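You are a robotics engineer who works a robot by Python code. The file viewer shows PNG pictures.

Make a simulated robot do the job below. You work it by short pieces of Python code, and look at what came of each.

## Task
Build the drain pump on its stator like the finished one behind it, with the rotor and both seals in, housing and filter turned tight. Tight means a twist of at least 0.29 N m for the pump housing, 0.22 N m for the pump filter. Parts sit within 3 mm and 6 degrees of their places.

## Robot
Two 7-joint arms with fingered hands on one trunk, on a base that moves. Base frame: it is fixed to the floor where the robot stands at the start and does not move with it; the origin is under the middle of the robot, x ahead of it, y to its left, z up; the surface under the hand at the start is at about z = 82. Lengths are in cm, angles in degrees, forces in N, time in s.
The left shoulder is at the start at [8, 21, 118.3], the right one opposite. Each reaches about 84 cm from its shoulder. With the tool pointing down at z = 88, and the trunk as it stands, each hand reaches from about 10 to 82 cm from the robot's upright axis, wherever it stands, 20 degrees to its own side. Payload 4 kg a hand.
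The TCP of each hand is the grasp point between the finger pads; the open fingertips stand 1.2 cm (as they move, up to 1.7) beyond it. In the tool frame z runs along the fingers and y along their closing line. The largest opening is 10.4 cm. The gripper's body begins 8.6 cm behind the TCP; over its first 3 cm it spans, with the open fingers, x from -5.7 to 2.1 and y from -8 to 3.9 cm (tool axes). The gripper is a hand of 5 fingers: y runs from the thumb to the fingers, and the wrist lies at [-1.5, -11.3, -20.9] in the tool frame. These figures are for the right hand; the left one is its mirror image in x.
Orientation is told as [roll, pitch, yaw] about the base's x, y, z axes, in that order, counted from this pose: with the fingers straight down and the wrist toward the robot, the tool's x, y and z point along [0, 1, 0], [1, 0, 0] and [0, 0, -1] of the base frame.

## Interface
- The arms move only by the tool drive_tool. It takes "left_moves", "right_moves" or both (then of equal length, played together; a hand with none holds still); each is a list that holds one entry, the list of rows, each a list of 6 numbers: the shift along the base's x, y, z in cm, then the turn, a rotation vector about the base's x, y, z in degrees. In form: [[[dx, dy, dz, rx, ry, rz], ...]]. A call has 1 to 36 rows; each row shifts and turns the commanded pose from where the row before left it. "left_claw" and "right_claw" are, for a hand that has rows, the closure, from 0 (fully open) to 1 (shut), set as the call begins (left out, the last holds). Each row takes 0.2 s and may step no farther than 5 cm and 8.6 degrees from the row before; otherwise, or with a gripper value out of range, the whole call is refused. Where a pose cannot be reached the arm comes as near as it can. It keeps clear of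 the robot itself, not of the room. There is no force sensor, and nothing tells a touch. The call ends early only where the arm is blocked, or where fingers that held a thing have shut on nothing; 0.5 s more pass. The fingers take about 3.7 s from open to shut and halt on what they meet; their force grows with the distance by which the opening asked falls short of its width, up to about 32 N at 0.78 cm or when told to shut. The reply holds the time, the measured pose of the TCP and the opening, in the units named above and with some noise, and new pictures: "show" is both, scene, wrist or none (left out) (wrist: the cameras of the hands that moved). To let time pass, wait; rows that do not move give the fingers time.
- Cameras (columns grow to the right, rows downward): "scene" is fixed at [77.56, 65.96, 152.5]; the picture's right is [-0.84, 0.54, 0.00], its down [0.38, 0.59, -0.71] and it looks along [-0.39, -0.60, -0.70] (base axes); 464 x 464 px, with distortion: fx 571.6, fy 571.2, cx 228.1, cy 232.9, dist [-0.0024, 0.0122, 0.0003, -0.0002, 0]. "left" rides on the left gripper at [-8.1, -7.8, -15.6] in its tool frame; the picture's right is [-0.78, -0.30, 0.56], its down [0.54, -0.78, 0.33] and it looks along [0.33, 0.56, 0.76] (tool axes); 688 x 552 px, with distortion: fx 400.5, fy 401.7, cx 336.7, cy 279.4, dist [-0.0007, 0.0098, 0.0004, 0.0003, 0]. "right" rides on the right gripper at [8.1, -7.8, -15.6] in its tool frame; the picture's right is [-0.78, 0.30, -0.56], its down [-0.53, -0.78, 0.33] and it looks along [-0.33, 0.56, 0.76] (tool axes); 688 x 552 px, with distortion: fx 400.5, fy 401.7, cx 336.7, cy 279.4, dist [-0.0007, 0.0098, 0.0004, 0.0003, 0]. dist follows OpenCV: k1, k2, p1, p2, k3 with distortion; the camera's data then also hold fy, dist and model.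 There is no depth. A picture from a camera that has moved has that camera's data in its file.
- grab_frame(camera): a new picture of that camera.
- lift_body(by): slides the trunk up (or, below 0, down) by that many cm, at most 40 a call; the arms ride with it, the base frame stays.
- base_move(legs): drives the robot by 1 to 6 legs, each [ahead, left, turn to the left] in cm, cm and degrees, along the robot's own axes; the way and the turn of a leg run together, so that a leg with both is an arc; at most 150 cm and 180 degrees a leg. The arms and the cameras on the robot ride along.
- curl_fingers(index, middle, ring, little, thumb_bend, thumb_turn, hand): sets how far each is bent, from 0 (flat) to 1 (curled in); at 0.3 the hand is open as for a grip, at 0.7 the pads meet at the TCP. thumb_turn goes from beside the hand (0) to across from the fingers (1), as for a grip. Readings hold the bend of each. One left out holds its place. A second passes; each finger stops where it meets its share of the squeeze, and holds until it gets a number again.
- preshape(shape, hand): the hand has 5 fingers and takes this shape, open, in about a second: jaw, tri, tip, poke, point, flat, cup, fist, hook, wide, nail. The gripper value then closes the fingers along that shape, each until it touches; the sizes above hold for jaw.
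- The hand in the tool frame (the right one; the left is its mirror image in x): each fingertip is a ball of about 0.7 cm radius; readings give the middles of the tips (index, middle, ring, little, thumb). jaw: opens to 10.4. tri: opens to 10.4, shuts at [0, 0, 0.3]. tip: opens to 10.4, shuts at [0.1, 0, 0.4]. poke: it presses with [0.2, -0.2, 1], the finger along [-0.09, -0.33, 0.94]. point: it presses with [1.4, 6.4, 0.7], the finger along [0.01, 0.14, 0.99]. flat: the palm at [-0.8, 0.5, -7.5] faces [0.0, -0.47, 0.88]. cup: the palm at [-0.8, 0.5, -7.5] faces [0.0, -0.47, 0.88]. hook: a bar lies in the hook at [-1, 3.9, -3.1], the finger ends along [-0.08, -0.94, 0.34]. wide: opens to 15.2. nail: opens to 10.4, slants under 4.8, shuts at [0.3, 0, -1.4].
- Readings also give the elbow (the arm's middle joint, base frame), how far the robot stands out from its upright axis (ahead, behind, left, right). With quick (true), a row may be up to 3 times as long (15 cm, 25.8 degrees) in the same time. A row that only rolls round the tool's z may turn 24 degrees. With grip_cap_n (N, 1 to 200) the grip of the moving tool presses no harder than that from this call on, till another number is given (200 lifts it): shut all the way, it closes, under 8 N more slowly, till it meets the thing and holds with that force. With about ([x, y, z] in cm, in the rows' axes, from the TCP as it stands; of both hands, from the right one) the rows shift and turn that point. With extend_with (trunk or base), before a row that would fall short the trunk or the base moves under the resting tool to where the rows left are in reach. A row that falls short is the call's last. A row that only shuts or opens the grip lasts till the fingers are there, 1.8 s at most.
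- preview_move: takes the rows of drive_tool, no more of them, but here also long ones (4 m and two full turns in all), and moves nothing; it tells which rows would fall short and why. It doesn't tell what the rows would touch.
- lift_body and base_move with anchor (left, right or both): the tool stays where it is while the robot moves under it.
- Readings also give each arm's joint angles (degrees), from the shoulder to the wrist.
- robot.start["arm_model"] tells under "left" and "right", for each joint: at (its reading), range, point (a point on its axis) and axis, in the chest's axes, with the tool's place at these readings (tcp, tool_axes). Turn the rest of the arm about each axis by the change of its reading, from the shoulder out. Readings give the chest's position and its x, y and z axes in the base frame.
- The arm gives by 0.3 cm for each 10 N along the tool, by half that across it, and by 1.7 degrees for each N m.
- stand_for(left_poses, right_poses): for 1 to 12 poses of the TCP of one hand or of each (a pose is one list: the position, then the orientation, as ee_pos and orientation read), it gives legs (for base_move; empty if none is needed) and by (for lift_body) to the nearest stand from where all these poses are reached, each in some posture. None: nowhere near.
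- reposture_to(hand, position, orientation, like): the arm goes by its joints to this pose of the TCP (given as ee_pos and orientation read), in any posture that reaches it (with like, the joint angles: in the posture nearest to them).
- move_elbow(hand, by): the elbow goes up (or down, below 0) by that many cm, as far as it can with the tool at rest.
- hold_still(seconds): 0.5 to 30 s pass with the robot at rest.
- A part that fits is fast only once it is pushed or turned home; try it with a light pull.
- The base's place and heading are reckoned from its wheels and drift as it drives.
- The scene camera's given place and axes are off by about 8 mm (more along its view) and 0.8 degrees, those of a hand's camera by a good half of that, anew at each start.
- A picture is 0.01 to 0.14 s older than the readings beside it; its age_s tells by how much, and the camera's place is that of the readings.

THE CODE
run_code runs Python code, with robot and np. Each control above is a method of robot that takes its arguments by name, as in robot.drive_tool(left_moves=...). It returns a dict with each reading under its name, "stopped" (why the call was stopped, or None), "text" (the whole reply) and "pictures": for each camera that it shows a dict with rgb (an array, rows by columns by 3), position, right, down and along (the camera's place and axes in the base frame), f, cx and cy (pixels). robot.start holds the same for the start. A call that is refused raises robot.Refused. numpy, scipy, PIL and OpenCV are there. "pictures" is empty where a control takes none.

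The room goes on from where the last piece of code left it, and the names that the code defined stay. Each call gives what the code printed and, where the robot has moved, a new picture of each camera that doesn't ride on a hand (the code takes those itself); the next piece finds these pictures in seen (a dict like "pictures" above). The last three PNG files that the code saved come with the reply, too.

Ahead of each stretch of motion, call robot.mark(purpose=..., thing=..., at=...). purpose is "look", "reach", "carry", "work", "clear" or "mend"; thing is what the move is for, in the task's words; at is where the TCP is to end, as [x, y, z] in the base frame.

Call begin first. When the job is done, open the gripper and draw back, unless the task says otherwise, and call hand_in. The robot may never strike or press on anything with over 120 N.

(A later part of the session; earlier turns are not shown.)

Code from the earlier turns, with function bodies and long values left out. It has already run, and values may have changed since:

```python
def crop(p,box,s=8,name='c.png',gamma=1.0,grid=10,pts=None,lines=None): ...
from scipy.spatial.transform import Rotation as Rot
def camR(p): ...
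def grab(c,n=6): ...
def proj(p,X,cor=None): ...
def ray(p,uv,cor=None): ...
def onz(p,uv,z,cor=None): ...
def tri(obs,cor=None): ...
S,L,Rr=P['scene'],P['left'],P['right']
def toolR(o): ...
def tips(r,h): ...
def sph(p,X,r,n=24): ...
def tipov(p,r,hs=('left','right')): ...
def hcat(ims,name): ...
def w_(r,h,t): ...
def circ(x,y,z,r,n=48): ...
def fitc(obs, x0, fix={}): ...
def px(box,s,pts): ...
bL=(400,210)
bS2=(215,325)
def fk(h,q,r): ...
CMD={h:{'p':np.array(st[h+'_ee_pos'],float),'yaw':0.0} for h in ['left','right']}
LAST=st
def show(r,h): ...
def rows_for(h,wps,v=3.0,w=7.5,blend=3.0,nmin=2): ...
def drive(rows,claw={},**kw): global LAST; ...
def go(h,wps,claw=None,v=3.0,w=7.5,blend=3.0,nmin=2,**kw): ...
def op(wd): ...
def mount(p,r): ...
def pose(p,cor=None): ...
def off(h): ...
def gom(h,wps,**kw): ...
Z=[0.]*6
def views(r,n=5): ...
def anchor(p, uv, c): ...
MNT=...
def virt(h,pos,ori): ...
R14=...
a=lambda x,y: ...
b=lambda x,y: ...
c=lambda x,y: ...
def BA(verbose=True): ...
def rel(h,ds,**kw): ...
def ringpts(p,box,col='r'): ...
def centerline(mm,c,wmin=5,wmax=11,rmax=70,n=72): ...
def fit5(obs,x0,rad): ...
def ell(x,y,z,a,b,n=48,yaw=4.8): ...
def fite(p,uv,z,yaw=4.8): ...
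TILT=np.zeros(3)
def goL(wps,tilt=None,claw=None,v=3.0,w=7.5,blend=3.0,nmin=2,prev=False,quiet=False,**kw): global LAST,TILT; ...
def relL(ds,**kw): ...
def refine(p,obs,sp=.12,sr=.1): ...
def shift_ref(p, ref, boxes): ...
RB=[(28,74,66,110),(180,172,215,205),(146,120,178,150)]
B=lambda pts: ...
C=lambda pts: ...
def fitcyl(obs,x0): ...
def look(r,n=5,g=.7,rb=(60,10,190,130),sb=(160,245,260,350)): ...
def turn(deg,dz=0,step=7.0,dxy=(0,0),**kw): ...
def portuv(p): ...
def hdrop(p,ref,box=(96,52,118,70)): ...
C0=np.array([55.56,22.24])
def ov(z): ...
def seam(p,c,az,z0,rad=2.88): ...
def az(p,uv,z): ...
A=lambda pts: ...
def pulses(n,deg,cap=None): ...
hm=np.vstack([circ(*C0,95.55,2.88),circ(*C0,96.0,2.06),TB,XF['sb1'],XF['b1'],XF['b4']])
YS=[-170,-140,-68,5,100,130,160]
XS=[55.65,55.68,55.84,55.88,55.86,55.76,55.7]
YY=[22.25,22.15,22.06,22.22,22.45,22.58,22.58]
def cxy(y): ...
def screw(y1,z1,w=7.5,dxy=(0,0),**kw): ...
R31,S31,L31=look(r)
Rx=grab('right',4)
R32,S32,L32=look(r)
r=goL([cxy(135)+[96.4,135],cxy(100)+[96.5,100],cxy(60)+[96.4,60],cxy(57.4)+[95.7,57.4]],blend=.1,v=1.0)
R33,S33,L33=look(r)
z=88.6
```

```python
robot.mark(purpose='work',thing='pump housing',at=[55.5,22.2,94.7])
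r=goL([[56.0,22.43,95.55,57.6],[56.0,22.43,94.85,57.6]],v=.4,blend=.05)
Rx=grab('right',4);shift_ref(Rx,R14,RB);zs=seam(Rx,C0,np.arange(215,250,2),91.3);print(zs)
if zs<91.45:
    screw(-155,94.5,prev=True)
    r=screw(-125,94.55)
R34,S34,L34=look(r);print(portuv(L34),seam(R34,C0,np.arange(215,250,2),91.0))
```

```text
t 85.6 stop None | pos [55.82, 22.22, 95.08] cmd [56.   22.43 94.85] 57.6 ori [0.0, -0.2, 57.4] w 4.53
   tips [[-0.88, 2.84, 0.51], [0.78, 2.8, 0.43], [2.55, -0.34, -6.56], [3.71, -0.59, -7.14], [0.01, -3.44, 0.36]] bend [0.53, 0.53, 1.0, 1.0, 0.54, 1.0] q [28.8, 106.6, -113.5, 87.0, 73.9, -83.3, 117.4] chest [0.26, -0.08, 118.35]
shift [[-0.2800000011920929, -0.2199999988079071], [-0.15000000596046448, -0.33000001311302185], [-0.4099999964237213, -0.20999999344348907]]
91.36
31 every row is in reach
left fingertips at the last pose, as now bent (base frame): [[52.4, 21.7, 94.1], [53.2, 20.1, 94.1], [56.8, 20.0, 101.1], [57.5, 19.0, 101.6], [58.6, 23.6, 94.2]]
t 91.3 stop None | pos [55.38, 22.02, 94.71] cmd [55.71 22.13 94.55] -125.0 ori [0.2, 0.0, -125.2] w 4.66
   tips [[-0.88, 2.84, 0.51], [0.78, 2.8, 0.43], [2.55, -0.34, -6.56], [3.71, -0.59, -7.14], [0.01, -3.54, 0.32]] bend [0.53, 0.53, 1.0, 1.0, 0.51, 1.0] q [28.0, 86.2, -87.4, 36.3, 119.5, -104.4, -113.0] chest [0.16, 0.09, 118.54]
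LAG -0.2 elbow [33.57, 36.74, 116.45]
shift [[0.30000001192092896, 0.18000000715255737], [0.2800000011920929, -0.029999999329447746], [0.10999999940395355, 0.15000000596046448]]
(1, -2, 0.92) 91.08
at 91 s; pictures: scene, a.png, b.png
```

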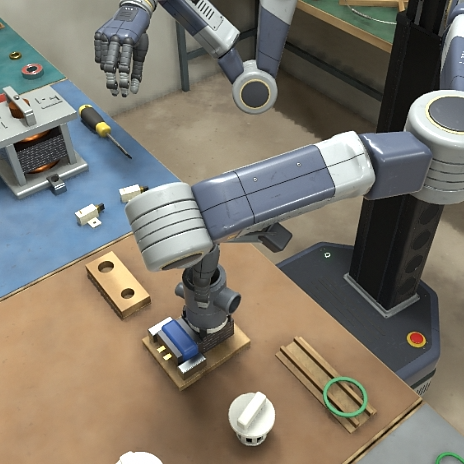

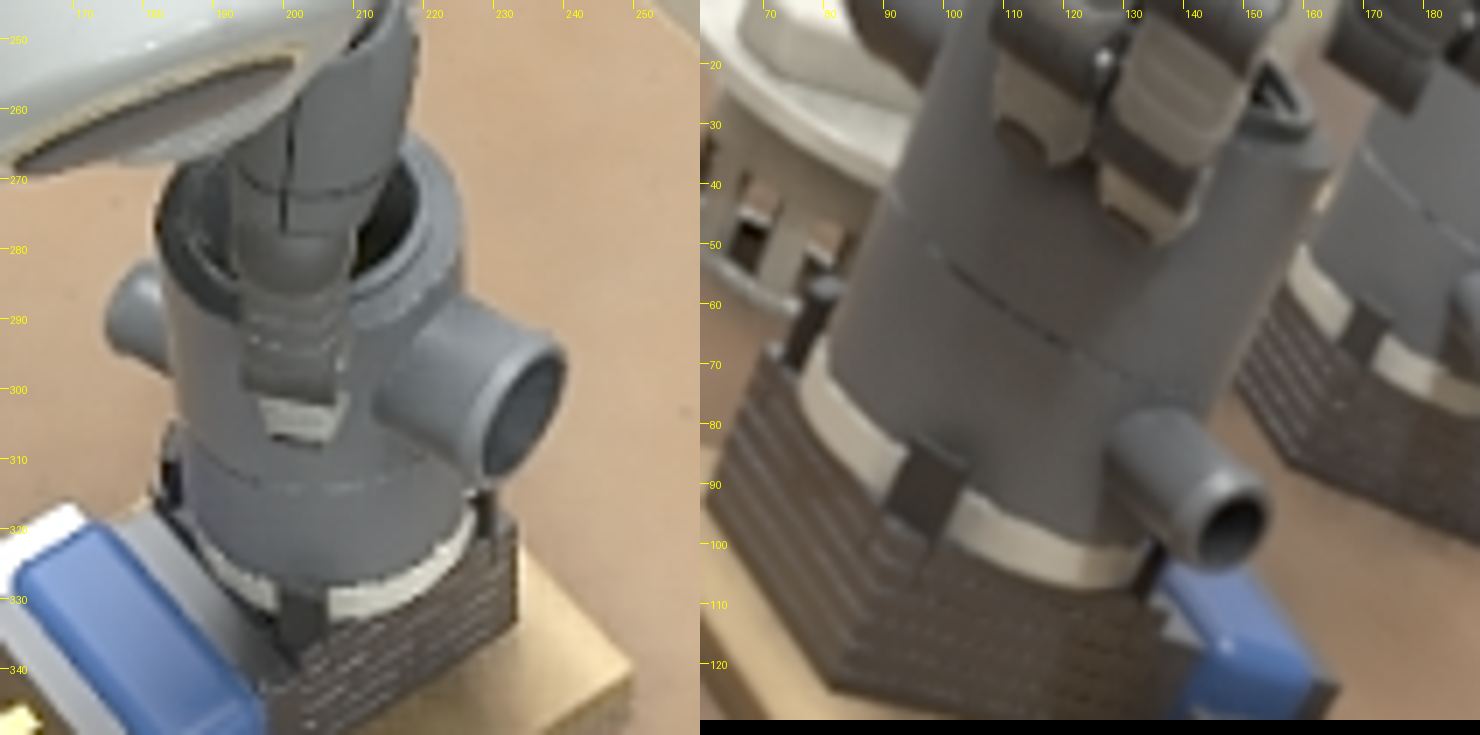

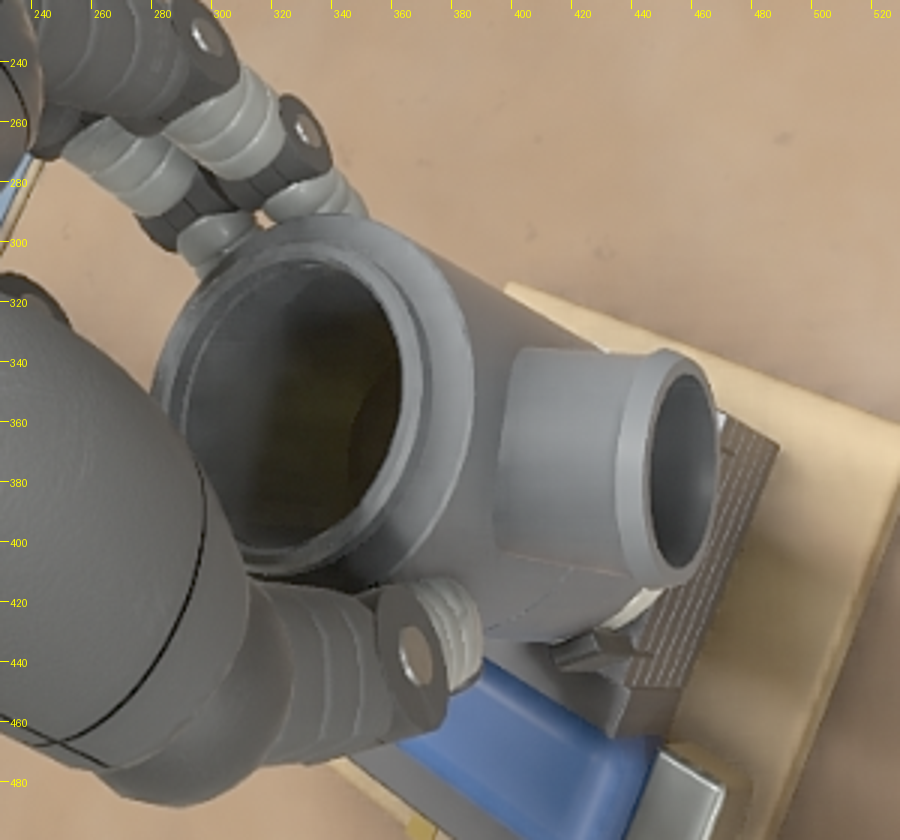

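```python
r=screw(-155,94.5,w=4,grip_cap_n=24)
R35,S35,L35=look(r);print(portuv(L35),seam(R35,C0,np.arange(215,250,2),91.0))
```

```text
t 93.8 stop None | pos [55.43, 22.1, 94.75] cmd [55.66 22.2  94.5 ] -155.0 ori [0.4, -0.1, -153.5] w 4.39
   tips [[-0.76, 3.06, 0.4], [1.02, 2.78, 0.36], [2.55, -0.34, -6.56], [3.71, -0.59, -7.14], [-0.77, -3.32, 0.34]] bend [0.52, 0.54, 1.0, 1.0, 0.55, 0.96] q [14.2, 91.7, -113.0, 20.5, 132.6, -114.9, -145.4] chest [0.26, -0.05, 118.16]
LAG 1.5 elbow [36.49, 30.43, 119.7]
shift [[-0.23999999463558197, -0.27000001072883606], [-0.029999999329447746, -0.41999998688697815], [-0.05000000074505806, -0.14000000059604645]]
(3, -33, 0.62) 91.04
at 94 s; pictures: scene, a.png, b.png
```

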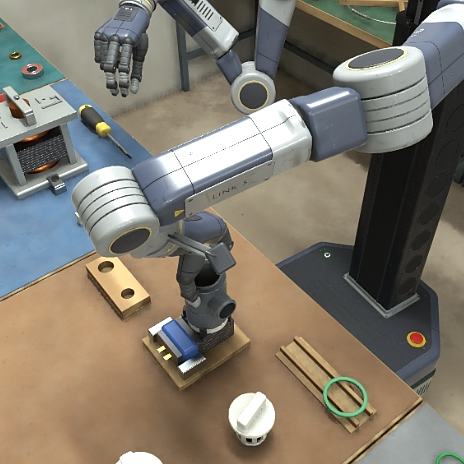

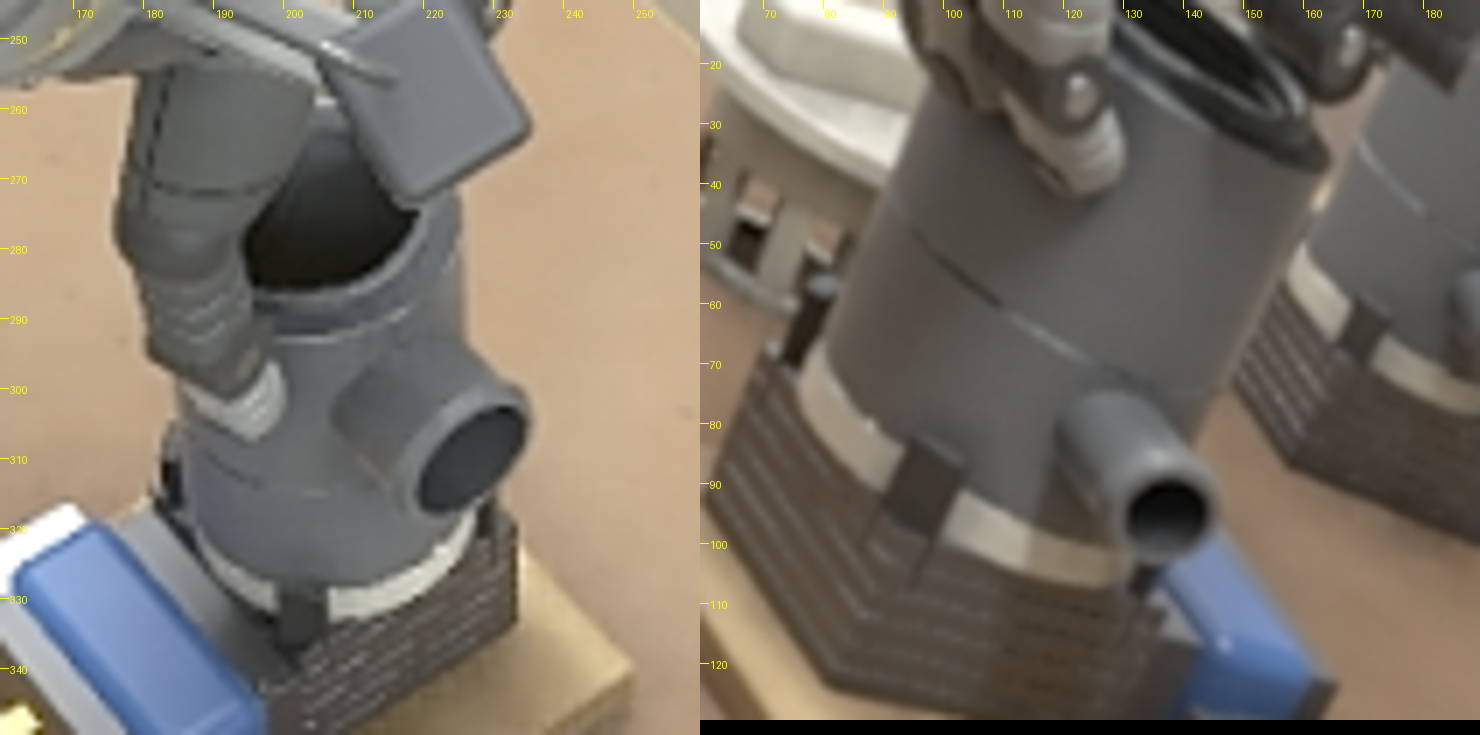

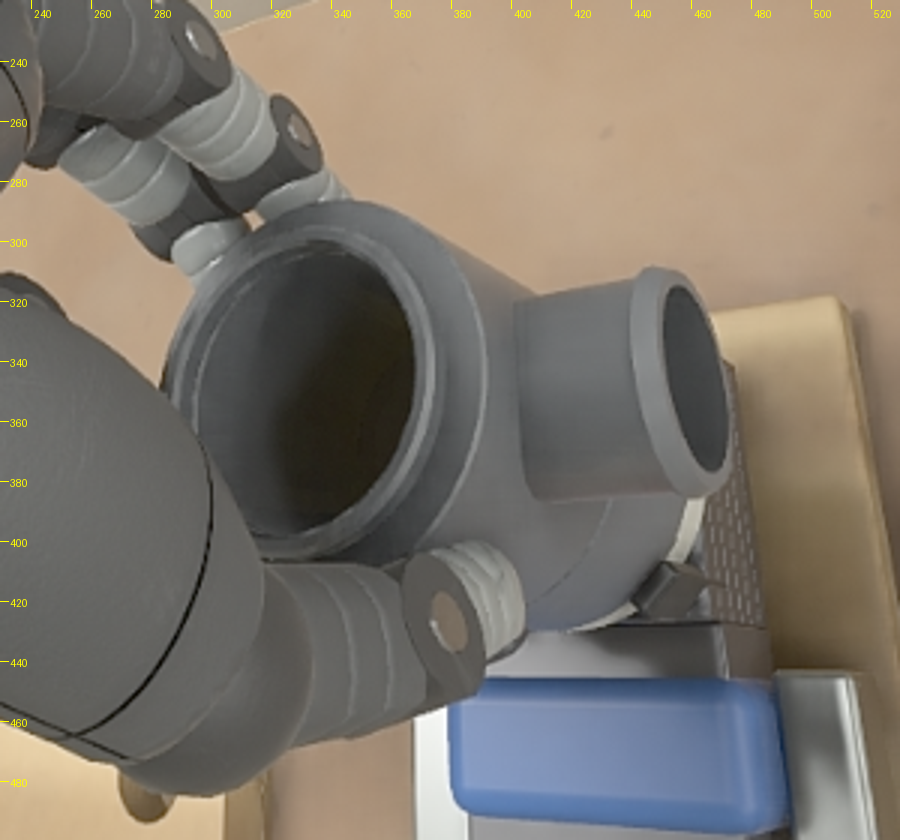

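```python
print('big',az(S35,px((160,245),7,[(472,458)]),93.35),'small',az(R35,px((60,10),6,[(468,510)]),89.72))
wp=[[55.7,22.2,96.5,-142],[55.6,22.4,99.5,-120],[46.35,41.45,95,-12],[46.35,41.45,86.5,4.8]]
goL(wp,tilt=[0.25,-3,0],v=2.5,blend=2.5,w=8,prev=True)
```

```text
big (np.float64(94.7), np.float64(4.92)) small (np.float64(-81.9), np.float64(4.61))
23 left hand would fall short: row 18 (row 18: the arm would meet the robot's body; short by 0.8 cm and 4.0 degrees; another posture of the arm reaches the last pose; with extend_with the robot looks for a place from which the rows are in reach)
left fingertips at the last pose, as now bent (base frame): [[49.1, 41.0, 86.2], [48.8, 42.7, 86.2], [45.1, 43.9, 93.1], [44.8, 45.0, 93.5], [42.7, 40.4, 86.0]]
at 94 s; pictures: scene
```

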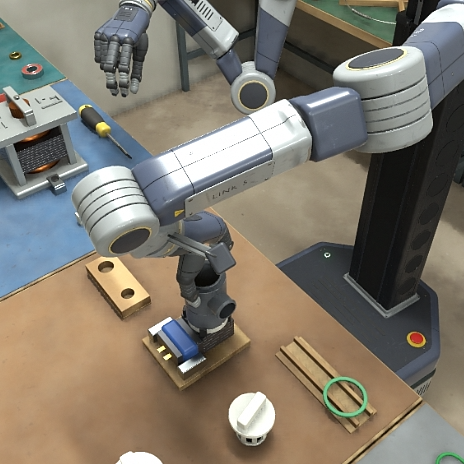

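```python
for wp in ([[55.7,22.2,96.5,-142],[55.6,22.4,99.5,-120],[53,33,99,-30],[46.35,41.45,93,4.8],[46.35,41.45,83.9,4.8]],
           [[55.7,22.2,96.5,-142],[55.6,22.4,99.5,-120],[55,29,99.5,0],[46.35,41.45,93,4.8],[46.35,41.45,83.9,4.8]],
           [[55.7,22.2,96.5,-142],[55.6,22.4,99.5,-120],[49,38,97,-70],[46.35,41.45,90,-15],[46.35,41.45,83.9,4.8]],
           [[55.7,22.2,96.5,-142],[55.6,22.4,99.5,-120],[52,40,97,-20],[46.35,41.45,91,4.8],[46.35,41.45,83.9,4.8]]):
    goL(wp,tilt=[0.25,-3,0],v=2.5,blend=2.5,w=8,prev=True)
```

```text
26 every row is in reach
left fingertips at the last pose, as now bent (base frame): [[49.1, 40.9, 83.7], [48.8, 42.6, 83.7], [45.1, 43.8, 90.5], [44.8, 45.0, 91.0], [42.8, 40.3, 83.4]]
31 every row is in reach
left fingertips at the last pose, as now bent (base frame): [[49.1, 40.9, 83.6], [48.8, 42.6, 83.6], [45.1, 43.8, 90.4], [44.8, 45.0, 90.9], [42.7, 40.3, 83.4]]
23 left hand would fall short: row 19 (row 19: the arm would meet the robot's body; short by 0.7 cm and 4.0 degrees; another posture of the arm reaches the last pose; with extend_with the robot looks for a place from which the rows are in reach)
left fingertips at the last pose, as now bent (base frame): [[49.1, 40.9, 83.7], [48.8, 42.6, 83.6], [45.1, 43.8, 90.5], [44.8, 45.0, 91.0], [42.7, 40.3, 83.4]]
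25 left hand would fall short: row 20 (row 20: the arm would meet the robot's body; short by 2.6 cm and 7.0 degrees; another posture of the arm reaches the last pose; with extend_with the robot looks for a place from which the rows are in reach)
left fingertips at the last pose, as now bent (base frame): [[49.2, 40.9, 83.6], [48.8, 42.6, 83.6], [45.2, 43.8, 90.4], [44.8, 45.0, 90.9], [42.8, 40.3, 83.4]]
at 94 s; pictures: scene
```

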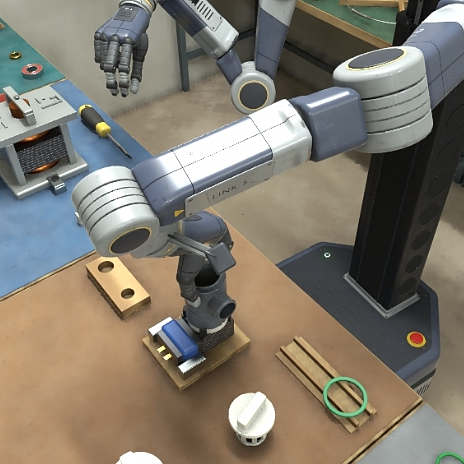

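```python
robot.mark(purpose='clear',thing='pump housing',at=[55.6,22.3,99])
r=drive({'left':[Z]},{'left':op(7.0)})
robot.mark(purpose='reach',thing='green seal',at=[46.1,41.35,83.8])
wp=[[55.7,22.2,96.5,-142],[55.6,22.4,99.5,-120],[53.5,32,99,-22],[46.35,41.45,93,4.8],[46.35,41.45,86.0,4.8]]
goL(wp,tilt=[0.25,-3,0],v=2.5,blend=2.5,w=8,prev=True)
r=goL(wp,tilt=[0.25,-3,0],v=2.5,blend=2.5,w=8);print(r['left_elbow'])
L36=grab('left');mount(L36,r);r36=r
def intool(p,X):
    Rt=camR(p)@np.linalg.inv(MNT['left'][1]); t=p['position']-Rt@MNT['left'][0]; return Rt.T@(np.array(X)-t),t
uv=centerline(ringpts(L36,(280,280,470,450),'g'),(368,365),wmin=6,wmax=14,rmax=85);f=fit5([(L36,uv)],[46.1,41.3,83.5],2.645);print(f,intool(L36,f[0]))
crop(L36,(260,240,480,480),5,'a.png',pts=np.vstack([tipov(L36,r,['left']),uv]))
```

```text
t 95.8 stop None | pos [55.38, 22.16, 94.5] cmd [55.66 22.2  94.5 ] -155.0 ori [0.2, -0.2, -155.0] w 7.07
   tips [[-0.92, 4.21, 0.44], [0.85, 4.17, 0.42], [2.53, -0.68, -5.68], [3.58, -0.8, -6.26], [-0.03, -4.3, 0.27]] bend [0.43, 0.43, 0.95, 0.97, 0.43, 0.99] q [14.1, 91.6, -113.2, 20.7, 132.0, -115.1, -146.9] chest [0.27, 0.01, 118.14]
27 every row is in reach
left fingertips at the last pose, as now bent (base frame): [[50.4, 40.8, 85.8], [50.2, 42.6, 85.8], [44.9, 43.8, 91.5], [44.7, 44.9, 92.1], [41.8, 41.0, 85.5]]
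t 102.3 stop None | pos [46.19, 41.44, 86.09] cmd [46.35 41.45 86.  ] 4.8 ori [0.2, -2.8, 4.6] w 7.07
   tips [[-0.92, 4.21, 0.44], [0.85, 4.17, 0.42], [2.53, -0.68, -5.68], [3.58, -0.8, -6.26], [-0.03, -4.3, 0.27]] bend [0.43, 0.43, 0.95, 0.97, 0.43, 0.99] q [86.8, 89.2, -115.6, 101.0, 56.9, -29.9, 39.6] chest [0.3, 0.11, 118.45]
[7.85, 51.35, 118.93]
mount [ -8.27  -7.76 -15.52] [[-0.7777, -0.2957, 0.5547], [0.5332, -0.7776, 0.3331], [0.3329, 0.5548, 0.7625]] fk [46.04 41.31 86.15]
(array([46.12, 41.27, 83.62]), array([-0.02,  0.55]), np.float64(0.012), 67) (array([ 0.02, -0.19,  2.39]), array([46.19, 41.25, 86.02]))
at 102 s; pictures: scene, a.png
```

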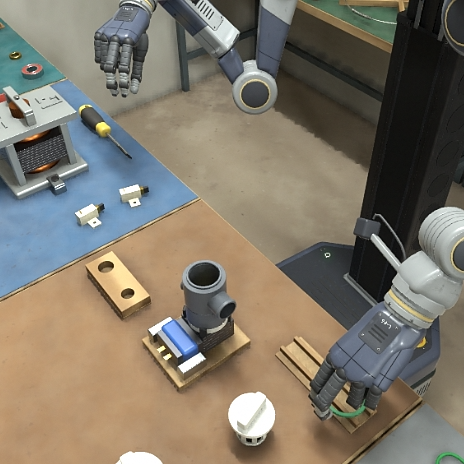

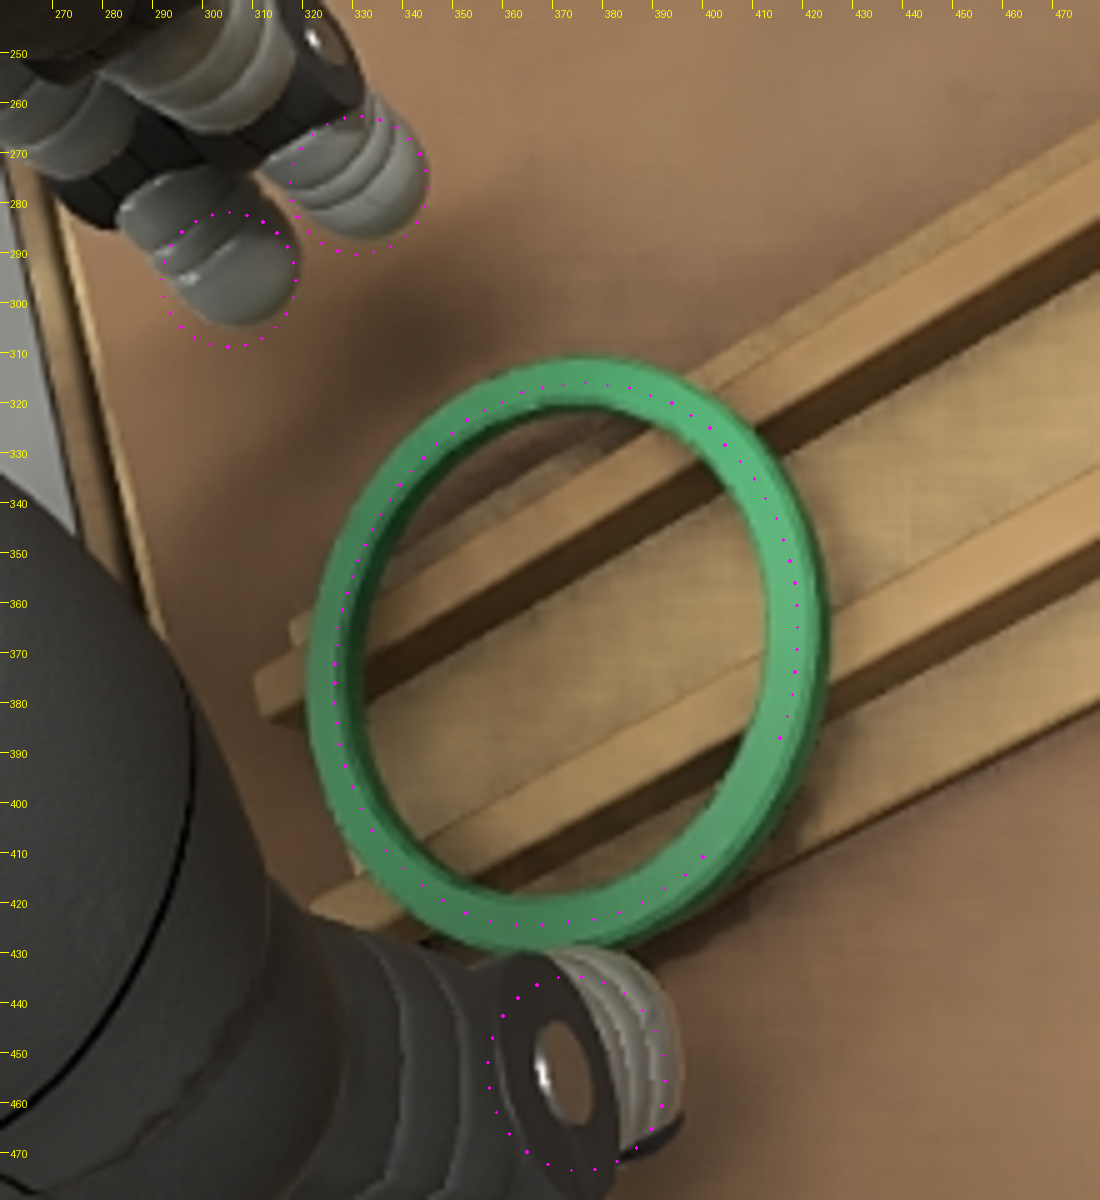

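```python
r=relL([[0,0.02,-2.25,0]],v=1.2)
r=drive({'left':[Z]},{'left':1.0},grip_cap_n=5)
if r['left_gripper_width']>5.85: r=drive({'left':[Z]*4})
def gfit(p,z):
    uv=centerline(ringpts(p,(280,270,470,450),'g'),(348,358),wmin=6,wmax=15,rmax=85);uv=uv[(uv[:,1]<400)&(uv[:,0]>301)];f=fit5([(p,uv)],np.r_[intool(p,[0,0,0])[1][:2],z],2.645);print(f,intool(p,f[0]));return f,uv
L37=grab('left',4);f,uv=gfit(L37,83.5)
crop(L37,(260,240,440,460),4,'a.png',pts=uv)
```

```text
t 103.4 stop None | pos [46.22, 41.42, 83.75] cmd [46.35 41.47 83.75] 4.8 ori [0.2, -2.8, 4.6] w 7.07
   tips [[-0.92, 4.21, 0.44], [0.85, 4.17, 0.42], [2.53, -0.68, -5.68], [3.58, -0.8, -6.26], [-0.03, -4.3, 0.27]] bend [0.43, 0.43, 0.95, 0.97, 0.43, 0.99] q [87.0, 85.1, -116.8, 99.3, 52.6, -29.3, 40.1] chest [0.3, 0.12, 118.45]
t 104.9 stop None | pos [46.22, 41.41, 83.77] cmd [46.35 41.47 83.75] 4.8 ori [0.1, -2.8, 4.6] w 5.15
   tips [[-0.89, 3.16, 0.39], [0.87, 3.27, 0.43], [2.51, -0.71, -5.93], [3.62, -0.75, -6.52], [0.02, -3.45, 0.33]] bend [0.51, 0.51, 0.98, 0.99, 0.5, 1.0] q [87.0, 85.1, -116.8, 99.3, 52.6, -29.4, 40.2] chest [0.29, 0.12, 118.45]
(array([46.42, 41.55, 83.39]), array([-1.08,  0.28]), np.float64(0.012), 37) (array([0.11, 0.29, 0.38]), array([46.12, 41.41, 83.75]))
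at 105 s; pictures: scene, a.png
```

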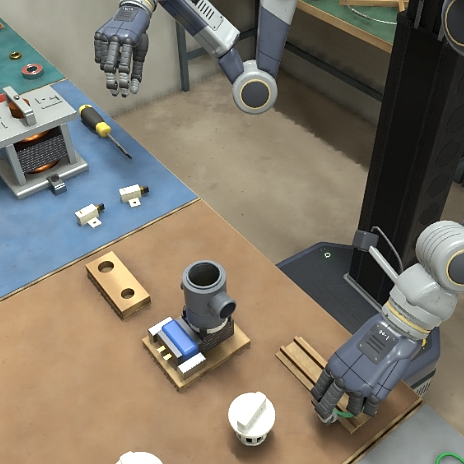

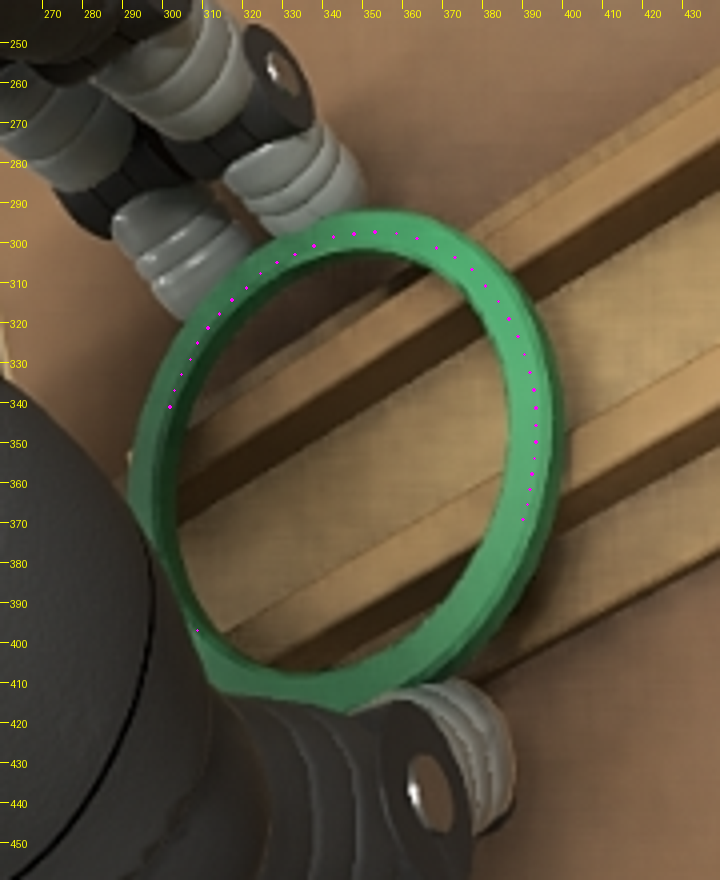

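```python
robot.mark(purpose='carry',thing='green seal',at=[55.56,22.24,96.2])
r=relL([[0,0,2.5,0]],v=1.3)
def gfit(p,z):
    uv=centerline(ringpts(p,(280,270,470,450),'g'),(346,356),wmin=8,wmax=17,rmax=85);uv=uv[((uv[:,0]>345)&(uv[:,1]<404))|(uv[:,1]<360)];f=fit5([(p,uv)],np.r_[intool(p,[0,0,0])[1][:2],z],2.645);print(f,intool(p,f[0]));return f,uv
gfit(L37,83.5)
L38=grab('left',3);f,uv=gfit(L38,86)
if r['left_gripper_width']>4.8 and f[0][2]>85:
    wp=[[47.5,39,96,4.8],[55.75,22.3,100,4.8],[55.75,22.3,97.3,4.8]]
    goL(wp,v=2.5,blend=4,prev=True)
    r=goL(wp,v=2.5,blend=4)
    R39,S39,L39=look(r,rb=(90,0,200,100),sb=(160,225,260,330));mount(L39,r)
    f,uv=gfit(L39,97)
    crop(L39,(260,240,540,500),5,'b.png',gamma=.7,grid=20,pts=proj(L39,hm))
```

```text
t 106.2 stop None | pos [46.16, 41.41, 86.27] cmd [46.35 41.47 86.25] 4.8 ori [0.1, -2.8, 4.6] w 5.09
   tips [[-0.89, 3.16, 0.39], [0.85, 3.17, 0.37], [2.52, -0.53, -6.42], [3.67, -0.67, -6.93], [0.02, -3.45, 0.33]] bend [0.51, 0.51, 1.0, 1.0, 0.5, 1.0] q [86.9, 89.9, -115.6, 101.5, 57.3, -29.8, 39.9] chest [0.31, 0.14, 118.35]
(array([46.36, 41.5 , 83.49]), array([-0.58,  0.45]), np.float64(0.011), 50) (array([0.07, 0.23, 0.27]), array([46.12, 41.41, 83.75]))
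(array([46.22, 41.27, 86.05]), array([0.37, 0.35]), np.float64(0.012), 50) (array([-0.02,  0.07,  0.08]), array([46.15, 41.28, 86.12]))
14 every row is in reach
left fingertips at the last pose, as now bent (base frame): [[58.8, 21.6, 97.1], [58.5, 23.4, 97.1], [54.5, 24.6, 103.7], [54.2, 25.8, 104.2], [52.0, 21.9, 96.8]]
t 109.4 stop None | pos [55.51, 22.15, 97.39] cmd [55.75 22.3  97.3 ] 4.8 ori [-0.3, -3.0, 4.7] w 5.05
   tips [[-0.89, 3.16, 0.39], [0.89, 3.22, 0.37], [2.52, -0.53, -6.42], [3.67, -0.67, -6.93], [0.02, -3.45, 0.33]] bend [0.51, 0.51, 1.0, 1.0, 0.5, 1.0] q [53.3, 94.9, -95.2, 101.9, 58.2, -62.0, 63.9] chest [0.24, 0.03, 118.32]
shift [[-0.1899999976158142, -0.15000000596046448], [0.07999999821186066, -0.1899999976158142], [-0.07000000029802322, -0.1899999976158142]]
mount [ -8.05  -7.91 -15.37] [[-0.7749, -0.2957, 0.5587], [0.5354, -0.7769, 0.3313], [0.3361, 0.5558, 0.7603]] fk [55.15 21.95 97.53]
(array([54.65, 21.72, 98.17]), array([-3.17,  6.72]), np.float64(0.012), 29) (array([-0.46, -0.71, -0.99]), array([55.37, 22.24, 97.21]))
at 109 s; pictures: scene, a.png, b.png
```

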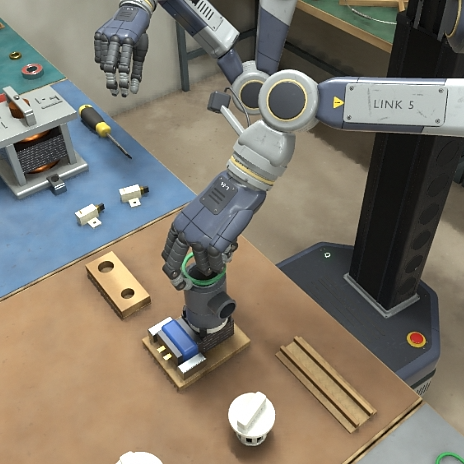

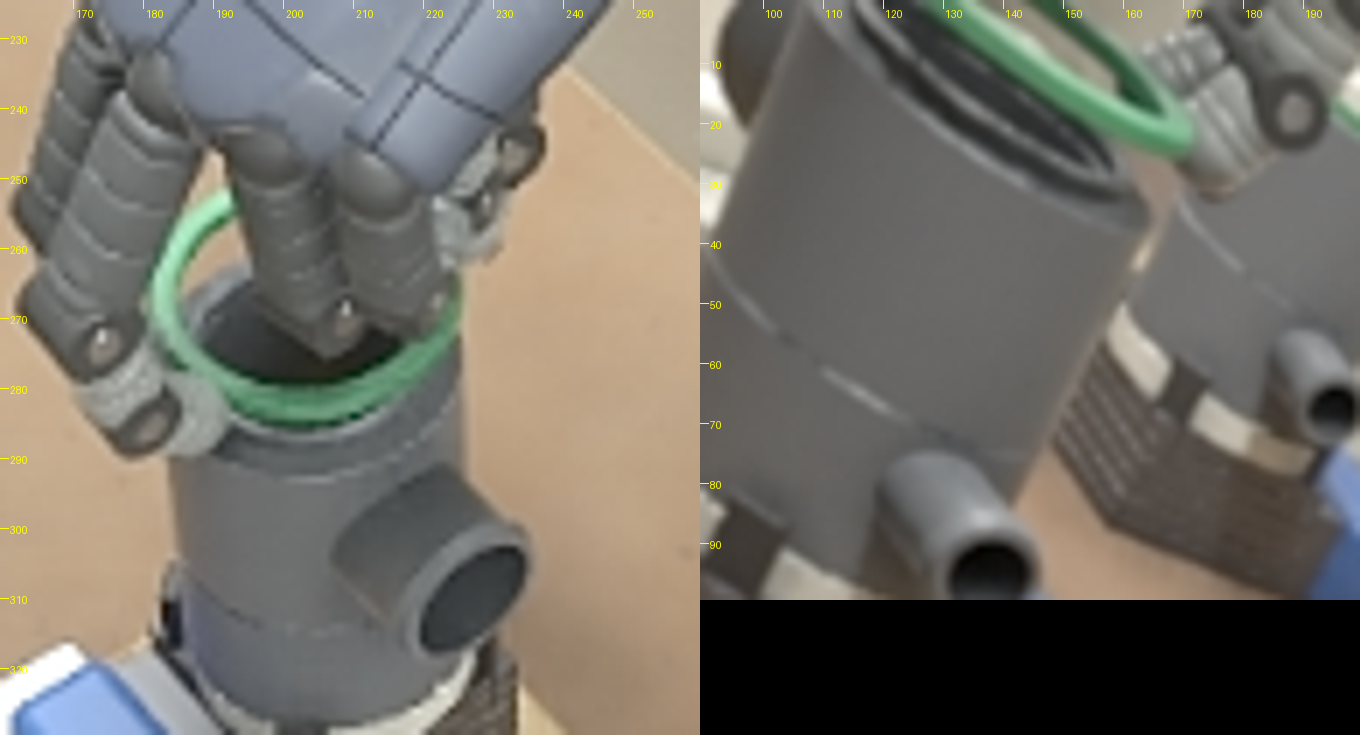

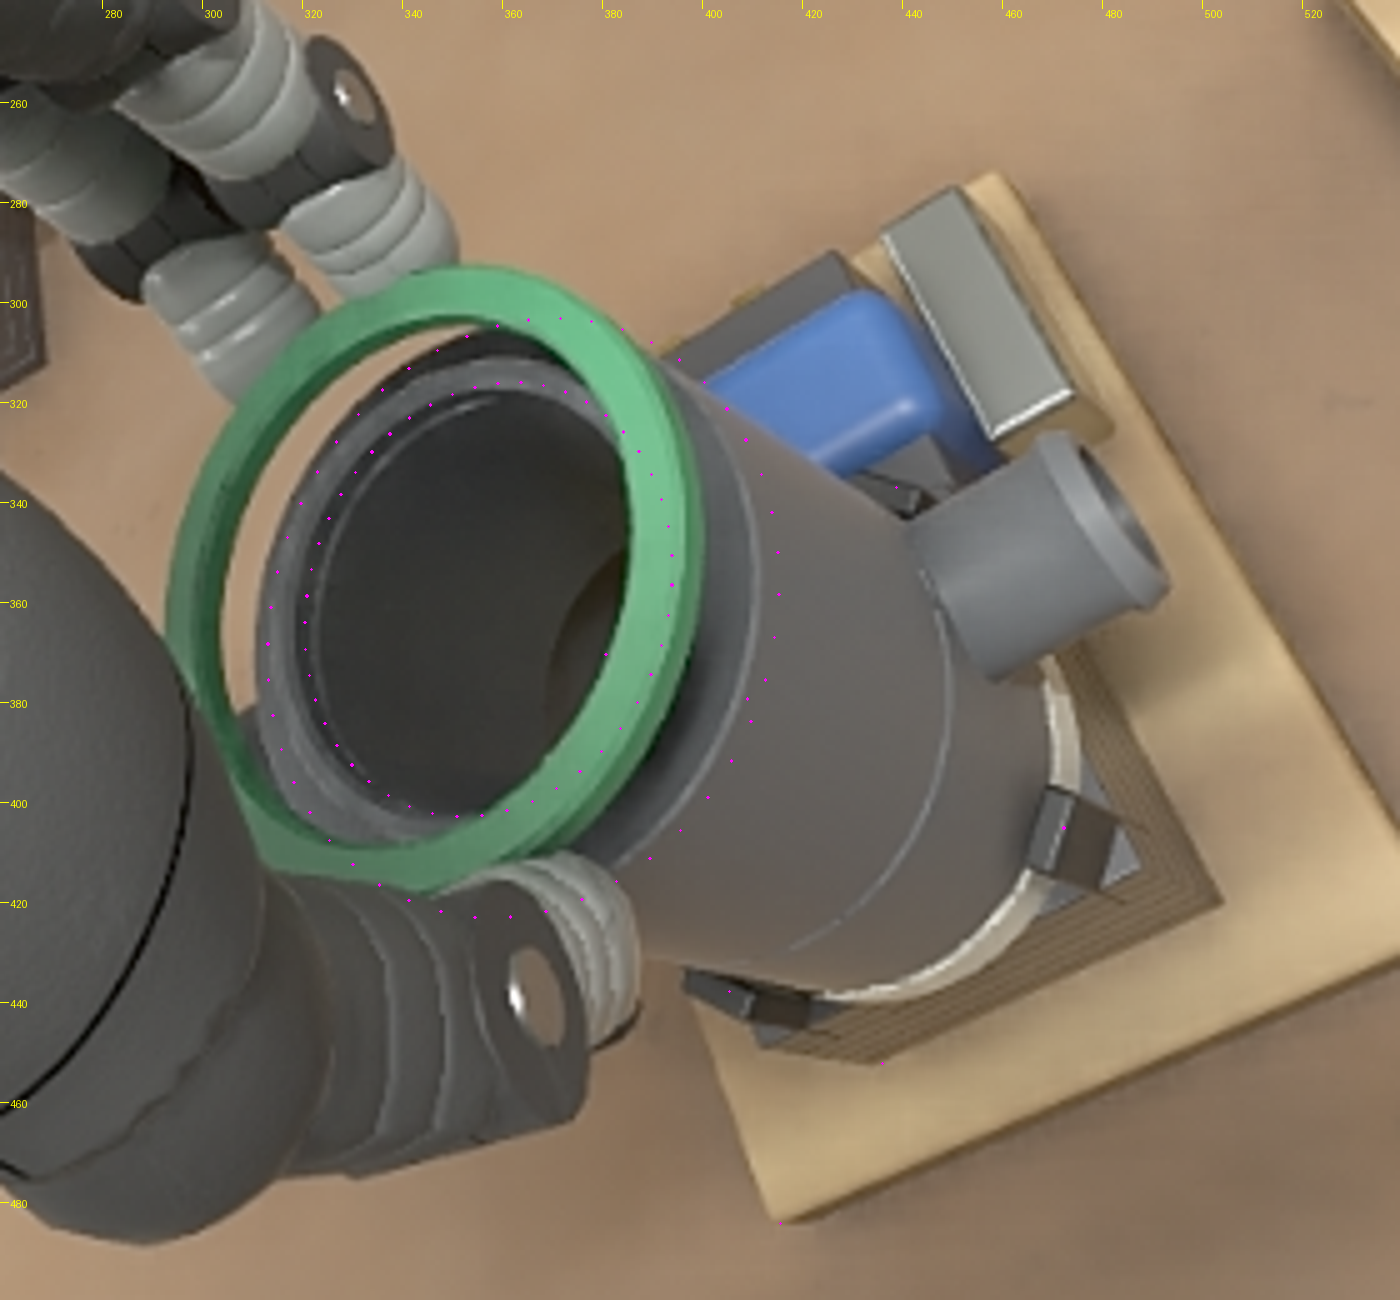

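```python
A=lambda pts:px((260,240),5,pts);B=lambda pts:px((160,225),7,pts);C=lambda pts:px((90,0),6,[(x-700,y) for x,y in pts])
refine(L39,dict(zip(['tab1','tab2','sb1','sb2','b1'],A([(1050,830),(717,993),(877,1065),(1225,902),(772,1222)]))))
print('housing');h=fitcyl([(L39,A([(256,640),(300,480),(440,341),(758,580),(720,430),(705,770),(620,862)]),0,2.86),(S39,B([(220,462),(300,482),(400,455)]),0,2.86),(R39,C([(1147,220),(1090,233),(1000,195),(880,100)]),0,2.86)],[55.56,22.24,95.55])
print('ring');g=fitcyl([(L39,A([(166,610),(235,400),(330,310),(480,264),(686,530)]),.17,2.89),(L39,A([(705,560),(660,735),(565,848)]),-.17,2.89),(L39,A([(630,540),(560,745),(380,850)]),.17,2.39),(L39,A([(219,630),(300,415),(460,323)]),-.17,2.39),
(S39,B([(148,295),(190,213),(228,187)]),.17,2.89),(S39,B([(300,425),(400,392),(455,330)]),-.17,2.89),(R39,C([(1170,160),(1090,133),(980,58)]),-.17,2.89)],[55.5,22.2,97.2])
print(h[:3]-g[:3])
```

```text
refine left [ 0.11 -0.05 -0.09  0.    0.01  0.  ] [ 0.2  0.   0.3 -0.1 -1.  -0.1  0.5 -0.2 -0.3  0.4]
housing
base [55.64 22.29 95.48] tilt [-1.05 -2.19] [-1.  -0.8  0.4 -1.1 -0.4 -0.8 -0.5 -1.3 -0.3 -0.1 -0.2 -0.2  2.1 -0. ]
ring
base [55.43 22.06 97.19] tilt [0.64 1.09] [-1.   0.1 -0.6 -0.4 -0.5 -0.6  0.3 -0.1 -1.  -0.1  1.4  0.7  0.   0.3  0.3  0.5  1.   0.6 -1.2 -0.7 -0.4  1.7  0.6]
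[ 0.21  0.22 -1.71]
at 109 s; pictures: none, as the robot has not moved
```

```python
r=relL([[.18,.2,-.5,0],[.18,.2,-1.5,0]],v=.5,blend=.2)
R40,S40,L40=look(r,rb=(90,0,200,100),sb=(160,225,260,330))
crop(L40,(260,250,460,470),5,'b.png',gamma=.7,grid=20)
```

```text
t 110.9 stop None | pos [55.6, 22.39, 95.98] cmd [55.93 22.5  95.8 ] 4.8 ori [-0.1, -3.1, 4.8] w 5.09
   tips [[-0.92, 3.09, 0.39], [0.89, 3.07, 0.39], [2.52, -0.53, -6.42], [3.67, -0.67, -6.93], [-0.04, -3.59, 0.31]] bend [0.51, 0.52, 1.0, 1.0, 0.49, 1.0] q [53.3, 93.0, -96.6, 101.2, 56.0, -60.8, 64.0] chest [0.2, 0.04, 118.45]
shift [[0.05999999865889549, 0.0], [0.2199999988079071, -0.09000000357627869], [0.09000000357627869, -0.07000000029802322]]
at 111 s; pictures: scene, a.png, b.png
```

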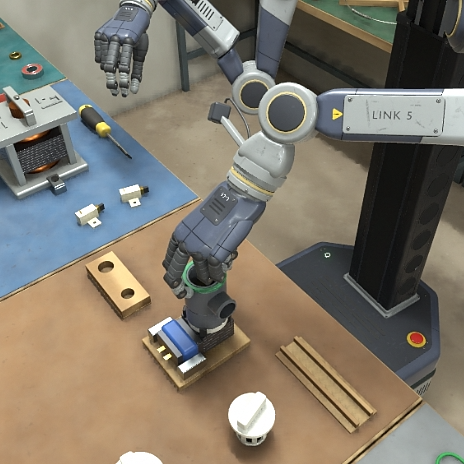

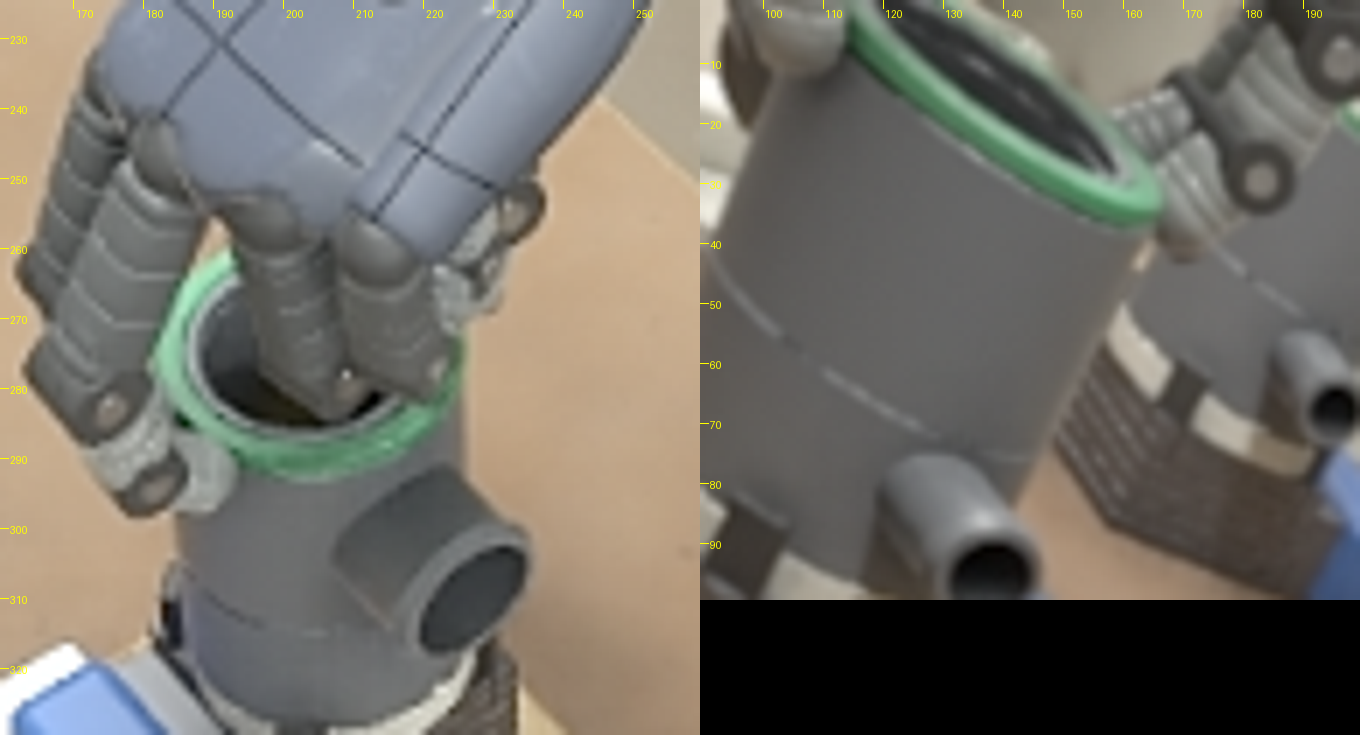

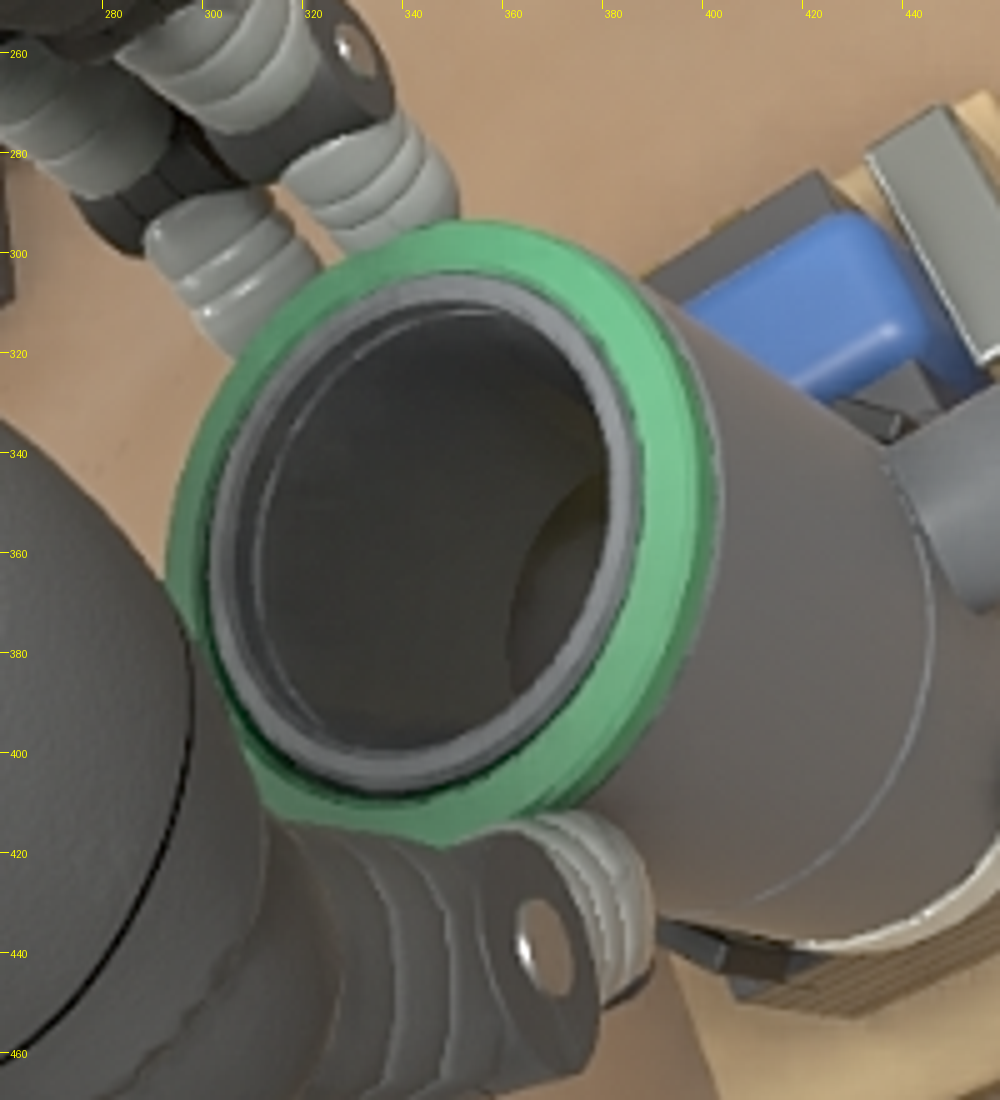

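```python
print('filter cap',fitc([(L,px(bL,6,[(84,260),(265,88),(400,210),(220,390)])),(S,px(bS2,7,[(91,625),(240,473),(422,625),(255,778)]))],[58,38,86,2.6]))
Bq=np.array([tri([(S,px(bS2,7,[a_])[0]),(L,px(bL,6,[b_])[0])])[0] for a_,b_ in [((155,667),(133,113)),((212,708),(88,169)),((359,505),(280,297)),((303,462),(328,237))]]);d=Bq[0]+Bq[1]-Bq[2]-Bq[3];print(Bq.mean(0),np.degrees(np.arctan2(d[1],d[0])))
TILT=Rot.from_euler('z',-CMD['left']['yaw'],degrees=True).apply(TILT);print(TILT)
def goL(wps,tilt=None,claw=None,v=3.0,w=7.5,blend=3.0,nmin=2,prev=False,quiet=False,**kw):
    global TILT,LAST
    rows=rows_for('left',wps,v,w,blend,nmin); t1=TILT if tilt is None else np.array(tilt,float)
    m=np.array([max(np.linalg.norm(x[:3])/v,abs(x[5])/w)+1e-9 for x in rows]); s=np.r_[0,np.cumsum(m)]/m.sum()
    ys=CMD['left']['yaw']+np.r_[0,np.cumsum([x[5] for x in rows])]
    Rs=[Rot.from_euler('z',y,degrees=True)*Rot.from_rotvec(TILT+(t1-TILT)*k,degrees=True) for k,y in zip(s,ys)]
    for i,x in enumerate(rows): x[3:]=[float(q) for q in (Rs[i+1]*Rs[i].inv()).as_rotvec(degrees=True)]
    if prev:
        t=robot.preview_move(left_moves=[rows])['text'];print(len(rows),t[:300]);return 'every row' in t
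    a=dict(kw)
    if claw is not None:a['left_claw']=float(claw)
    r=robot.drive_tool(left_moves=[rows],**a);LAST=r
    CMD['left']['p']=np.array(wps[-1][:3],float);CMD['left']['yaw']=float(wps[-1][3]);TILT=t1
    if not quiet: show(r,'left')
    if r['stopped'] or 'short' in r['text']:print(r['text'])
    return r
for y in (-68,112):
    wp=[[55.93,22.5,100,4.8],[58.85,37.9,99,4.8+(y-4.8)*.75],[58.85,37.9,91,y],[58.85,37.9,88.2,y]]
    goL(wp,v=2.5,blend=3,w=8,prev=True)
    goL(wp+[[58.85,37.9,99,y],[55.8,22.4,104.5,22.5],[55.8,22.4,98,22.5]],v=4.5,blend=1,w=14,prev=True)
```

```text
filter cap (array([58.64, 37.85, 86.66,  2.92]), np.float64(0.04))
[58.67 37.89 88.14] 21.800279195574237
[-0.   -3.01  0.  ]
14 every row is in reach
left fingertips at the last pose, as now bent (base frame): [[58.9, 34.6, 87.9], [60.6, 35.2, 87.9], [60.6, 39.5, 94.5], [61.7, 40.1, 95.0], [57.3, 41.1, 87.7]]
19 every row is in reach
left fingertips at the last pose, as now bent (base frame): [[58.8, 22.6, 97.8], [58.1, 24.3, 97.8], [53.8, 24.3, 104.4], [53.3, 25.3, 104.9], [52.3, 20.9, 97.5]]
18 every row is in reach
left fingertips at the last pose, as now bent (base frame): [[58.3, 41.1, 87.9], [56.6, 40.4, 87.9], [56.6, 36.1, 94.5], [55.5, 35.6, 95.0], [59.9, 34.5, 87.7]]
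21 every row is in reach
left fingertips at the last pose, as now bent (base frame): [[58.8, 22.7, 97.7], [58.1, 24.3, 97.7], [53.8, 24.3, 104.3], [53.2, 25.4, 104.8], [52.2, 20.9, 97.5]]
at 111 s; pictures: scene
```

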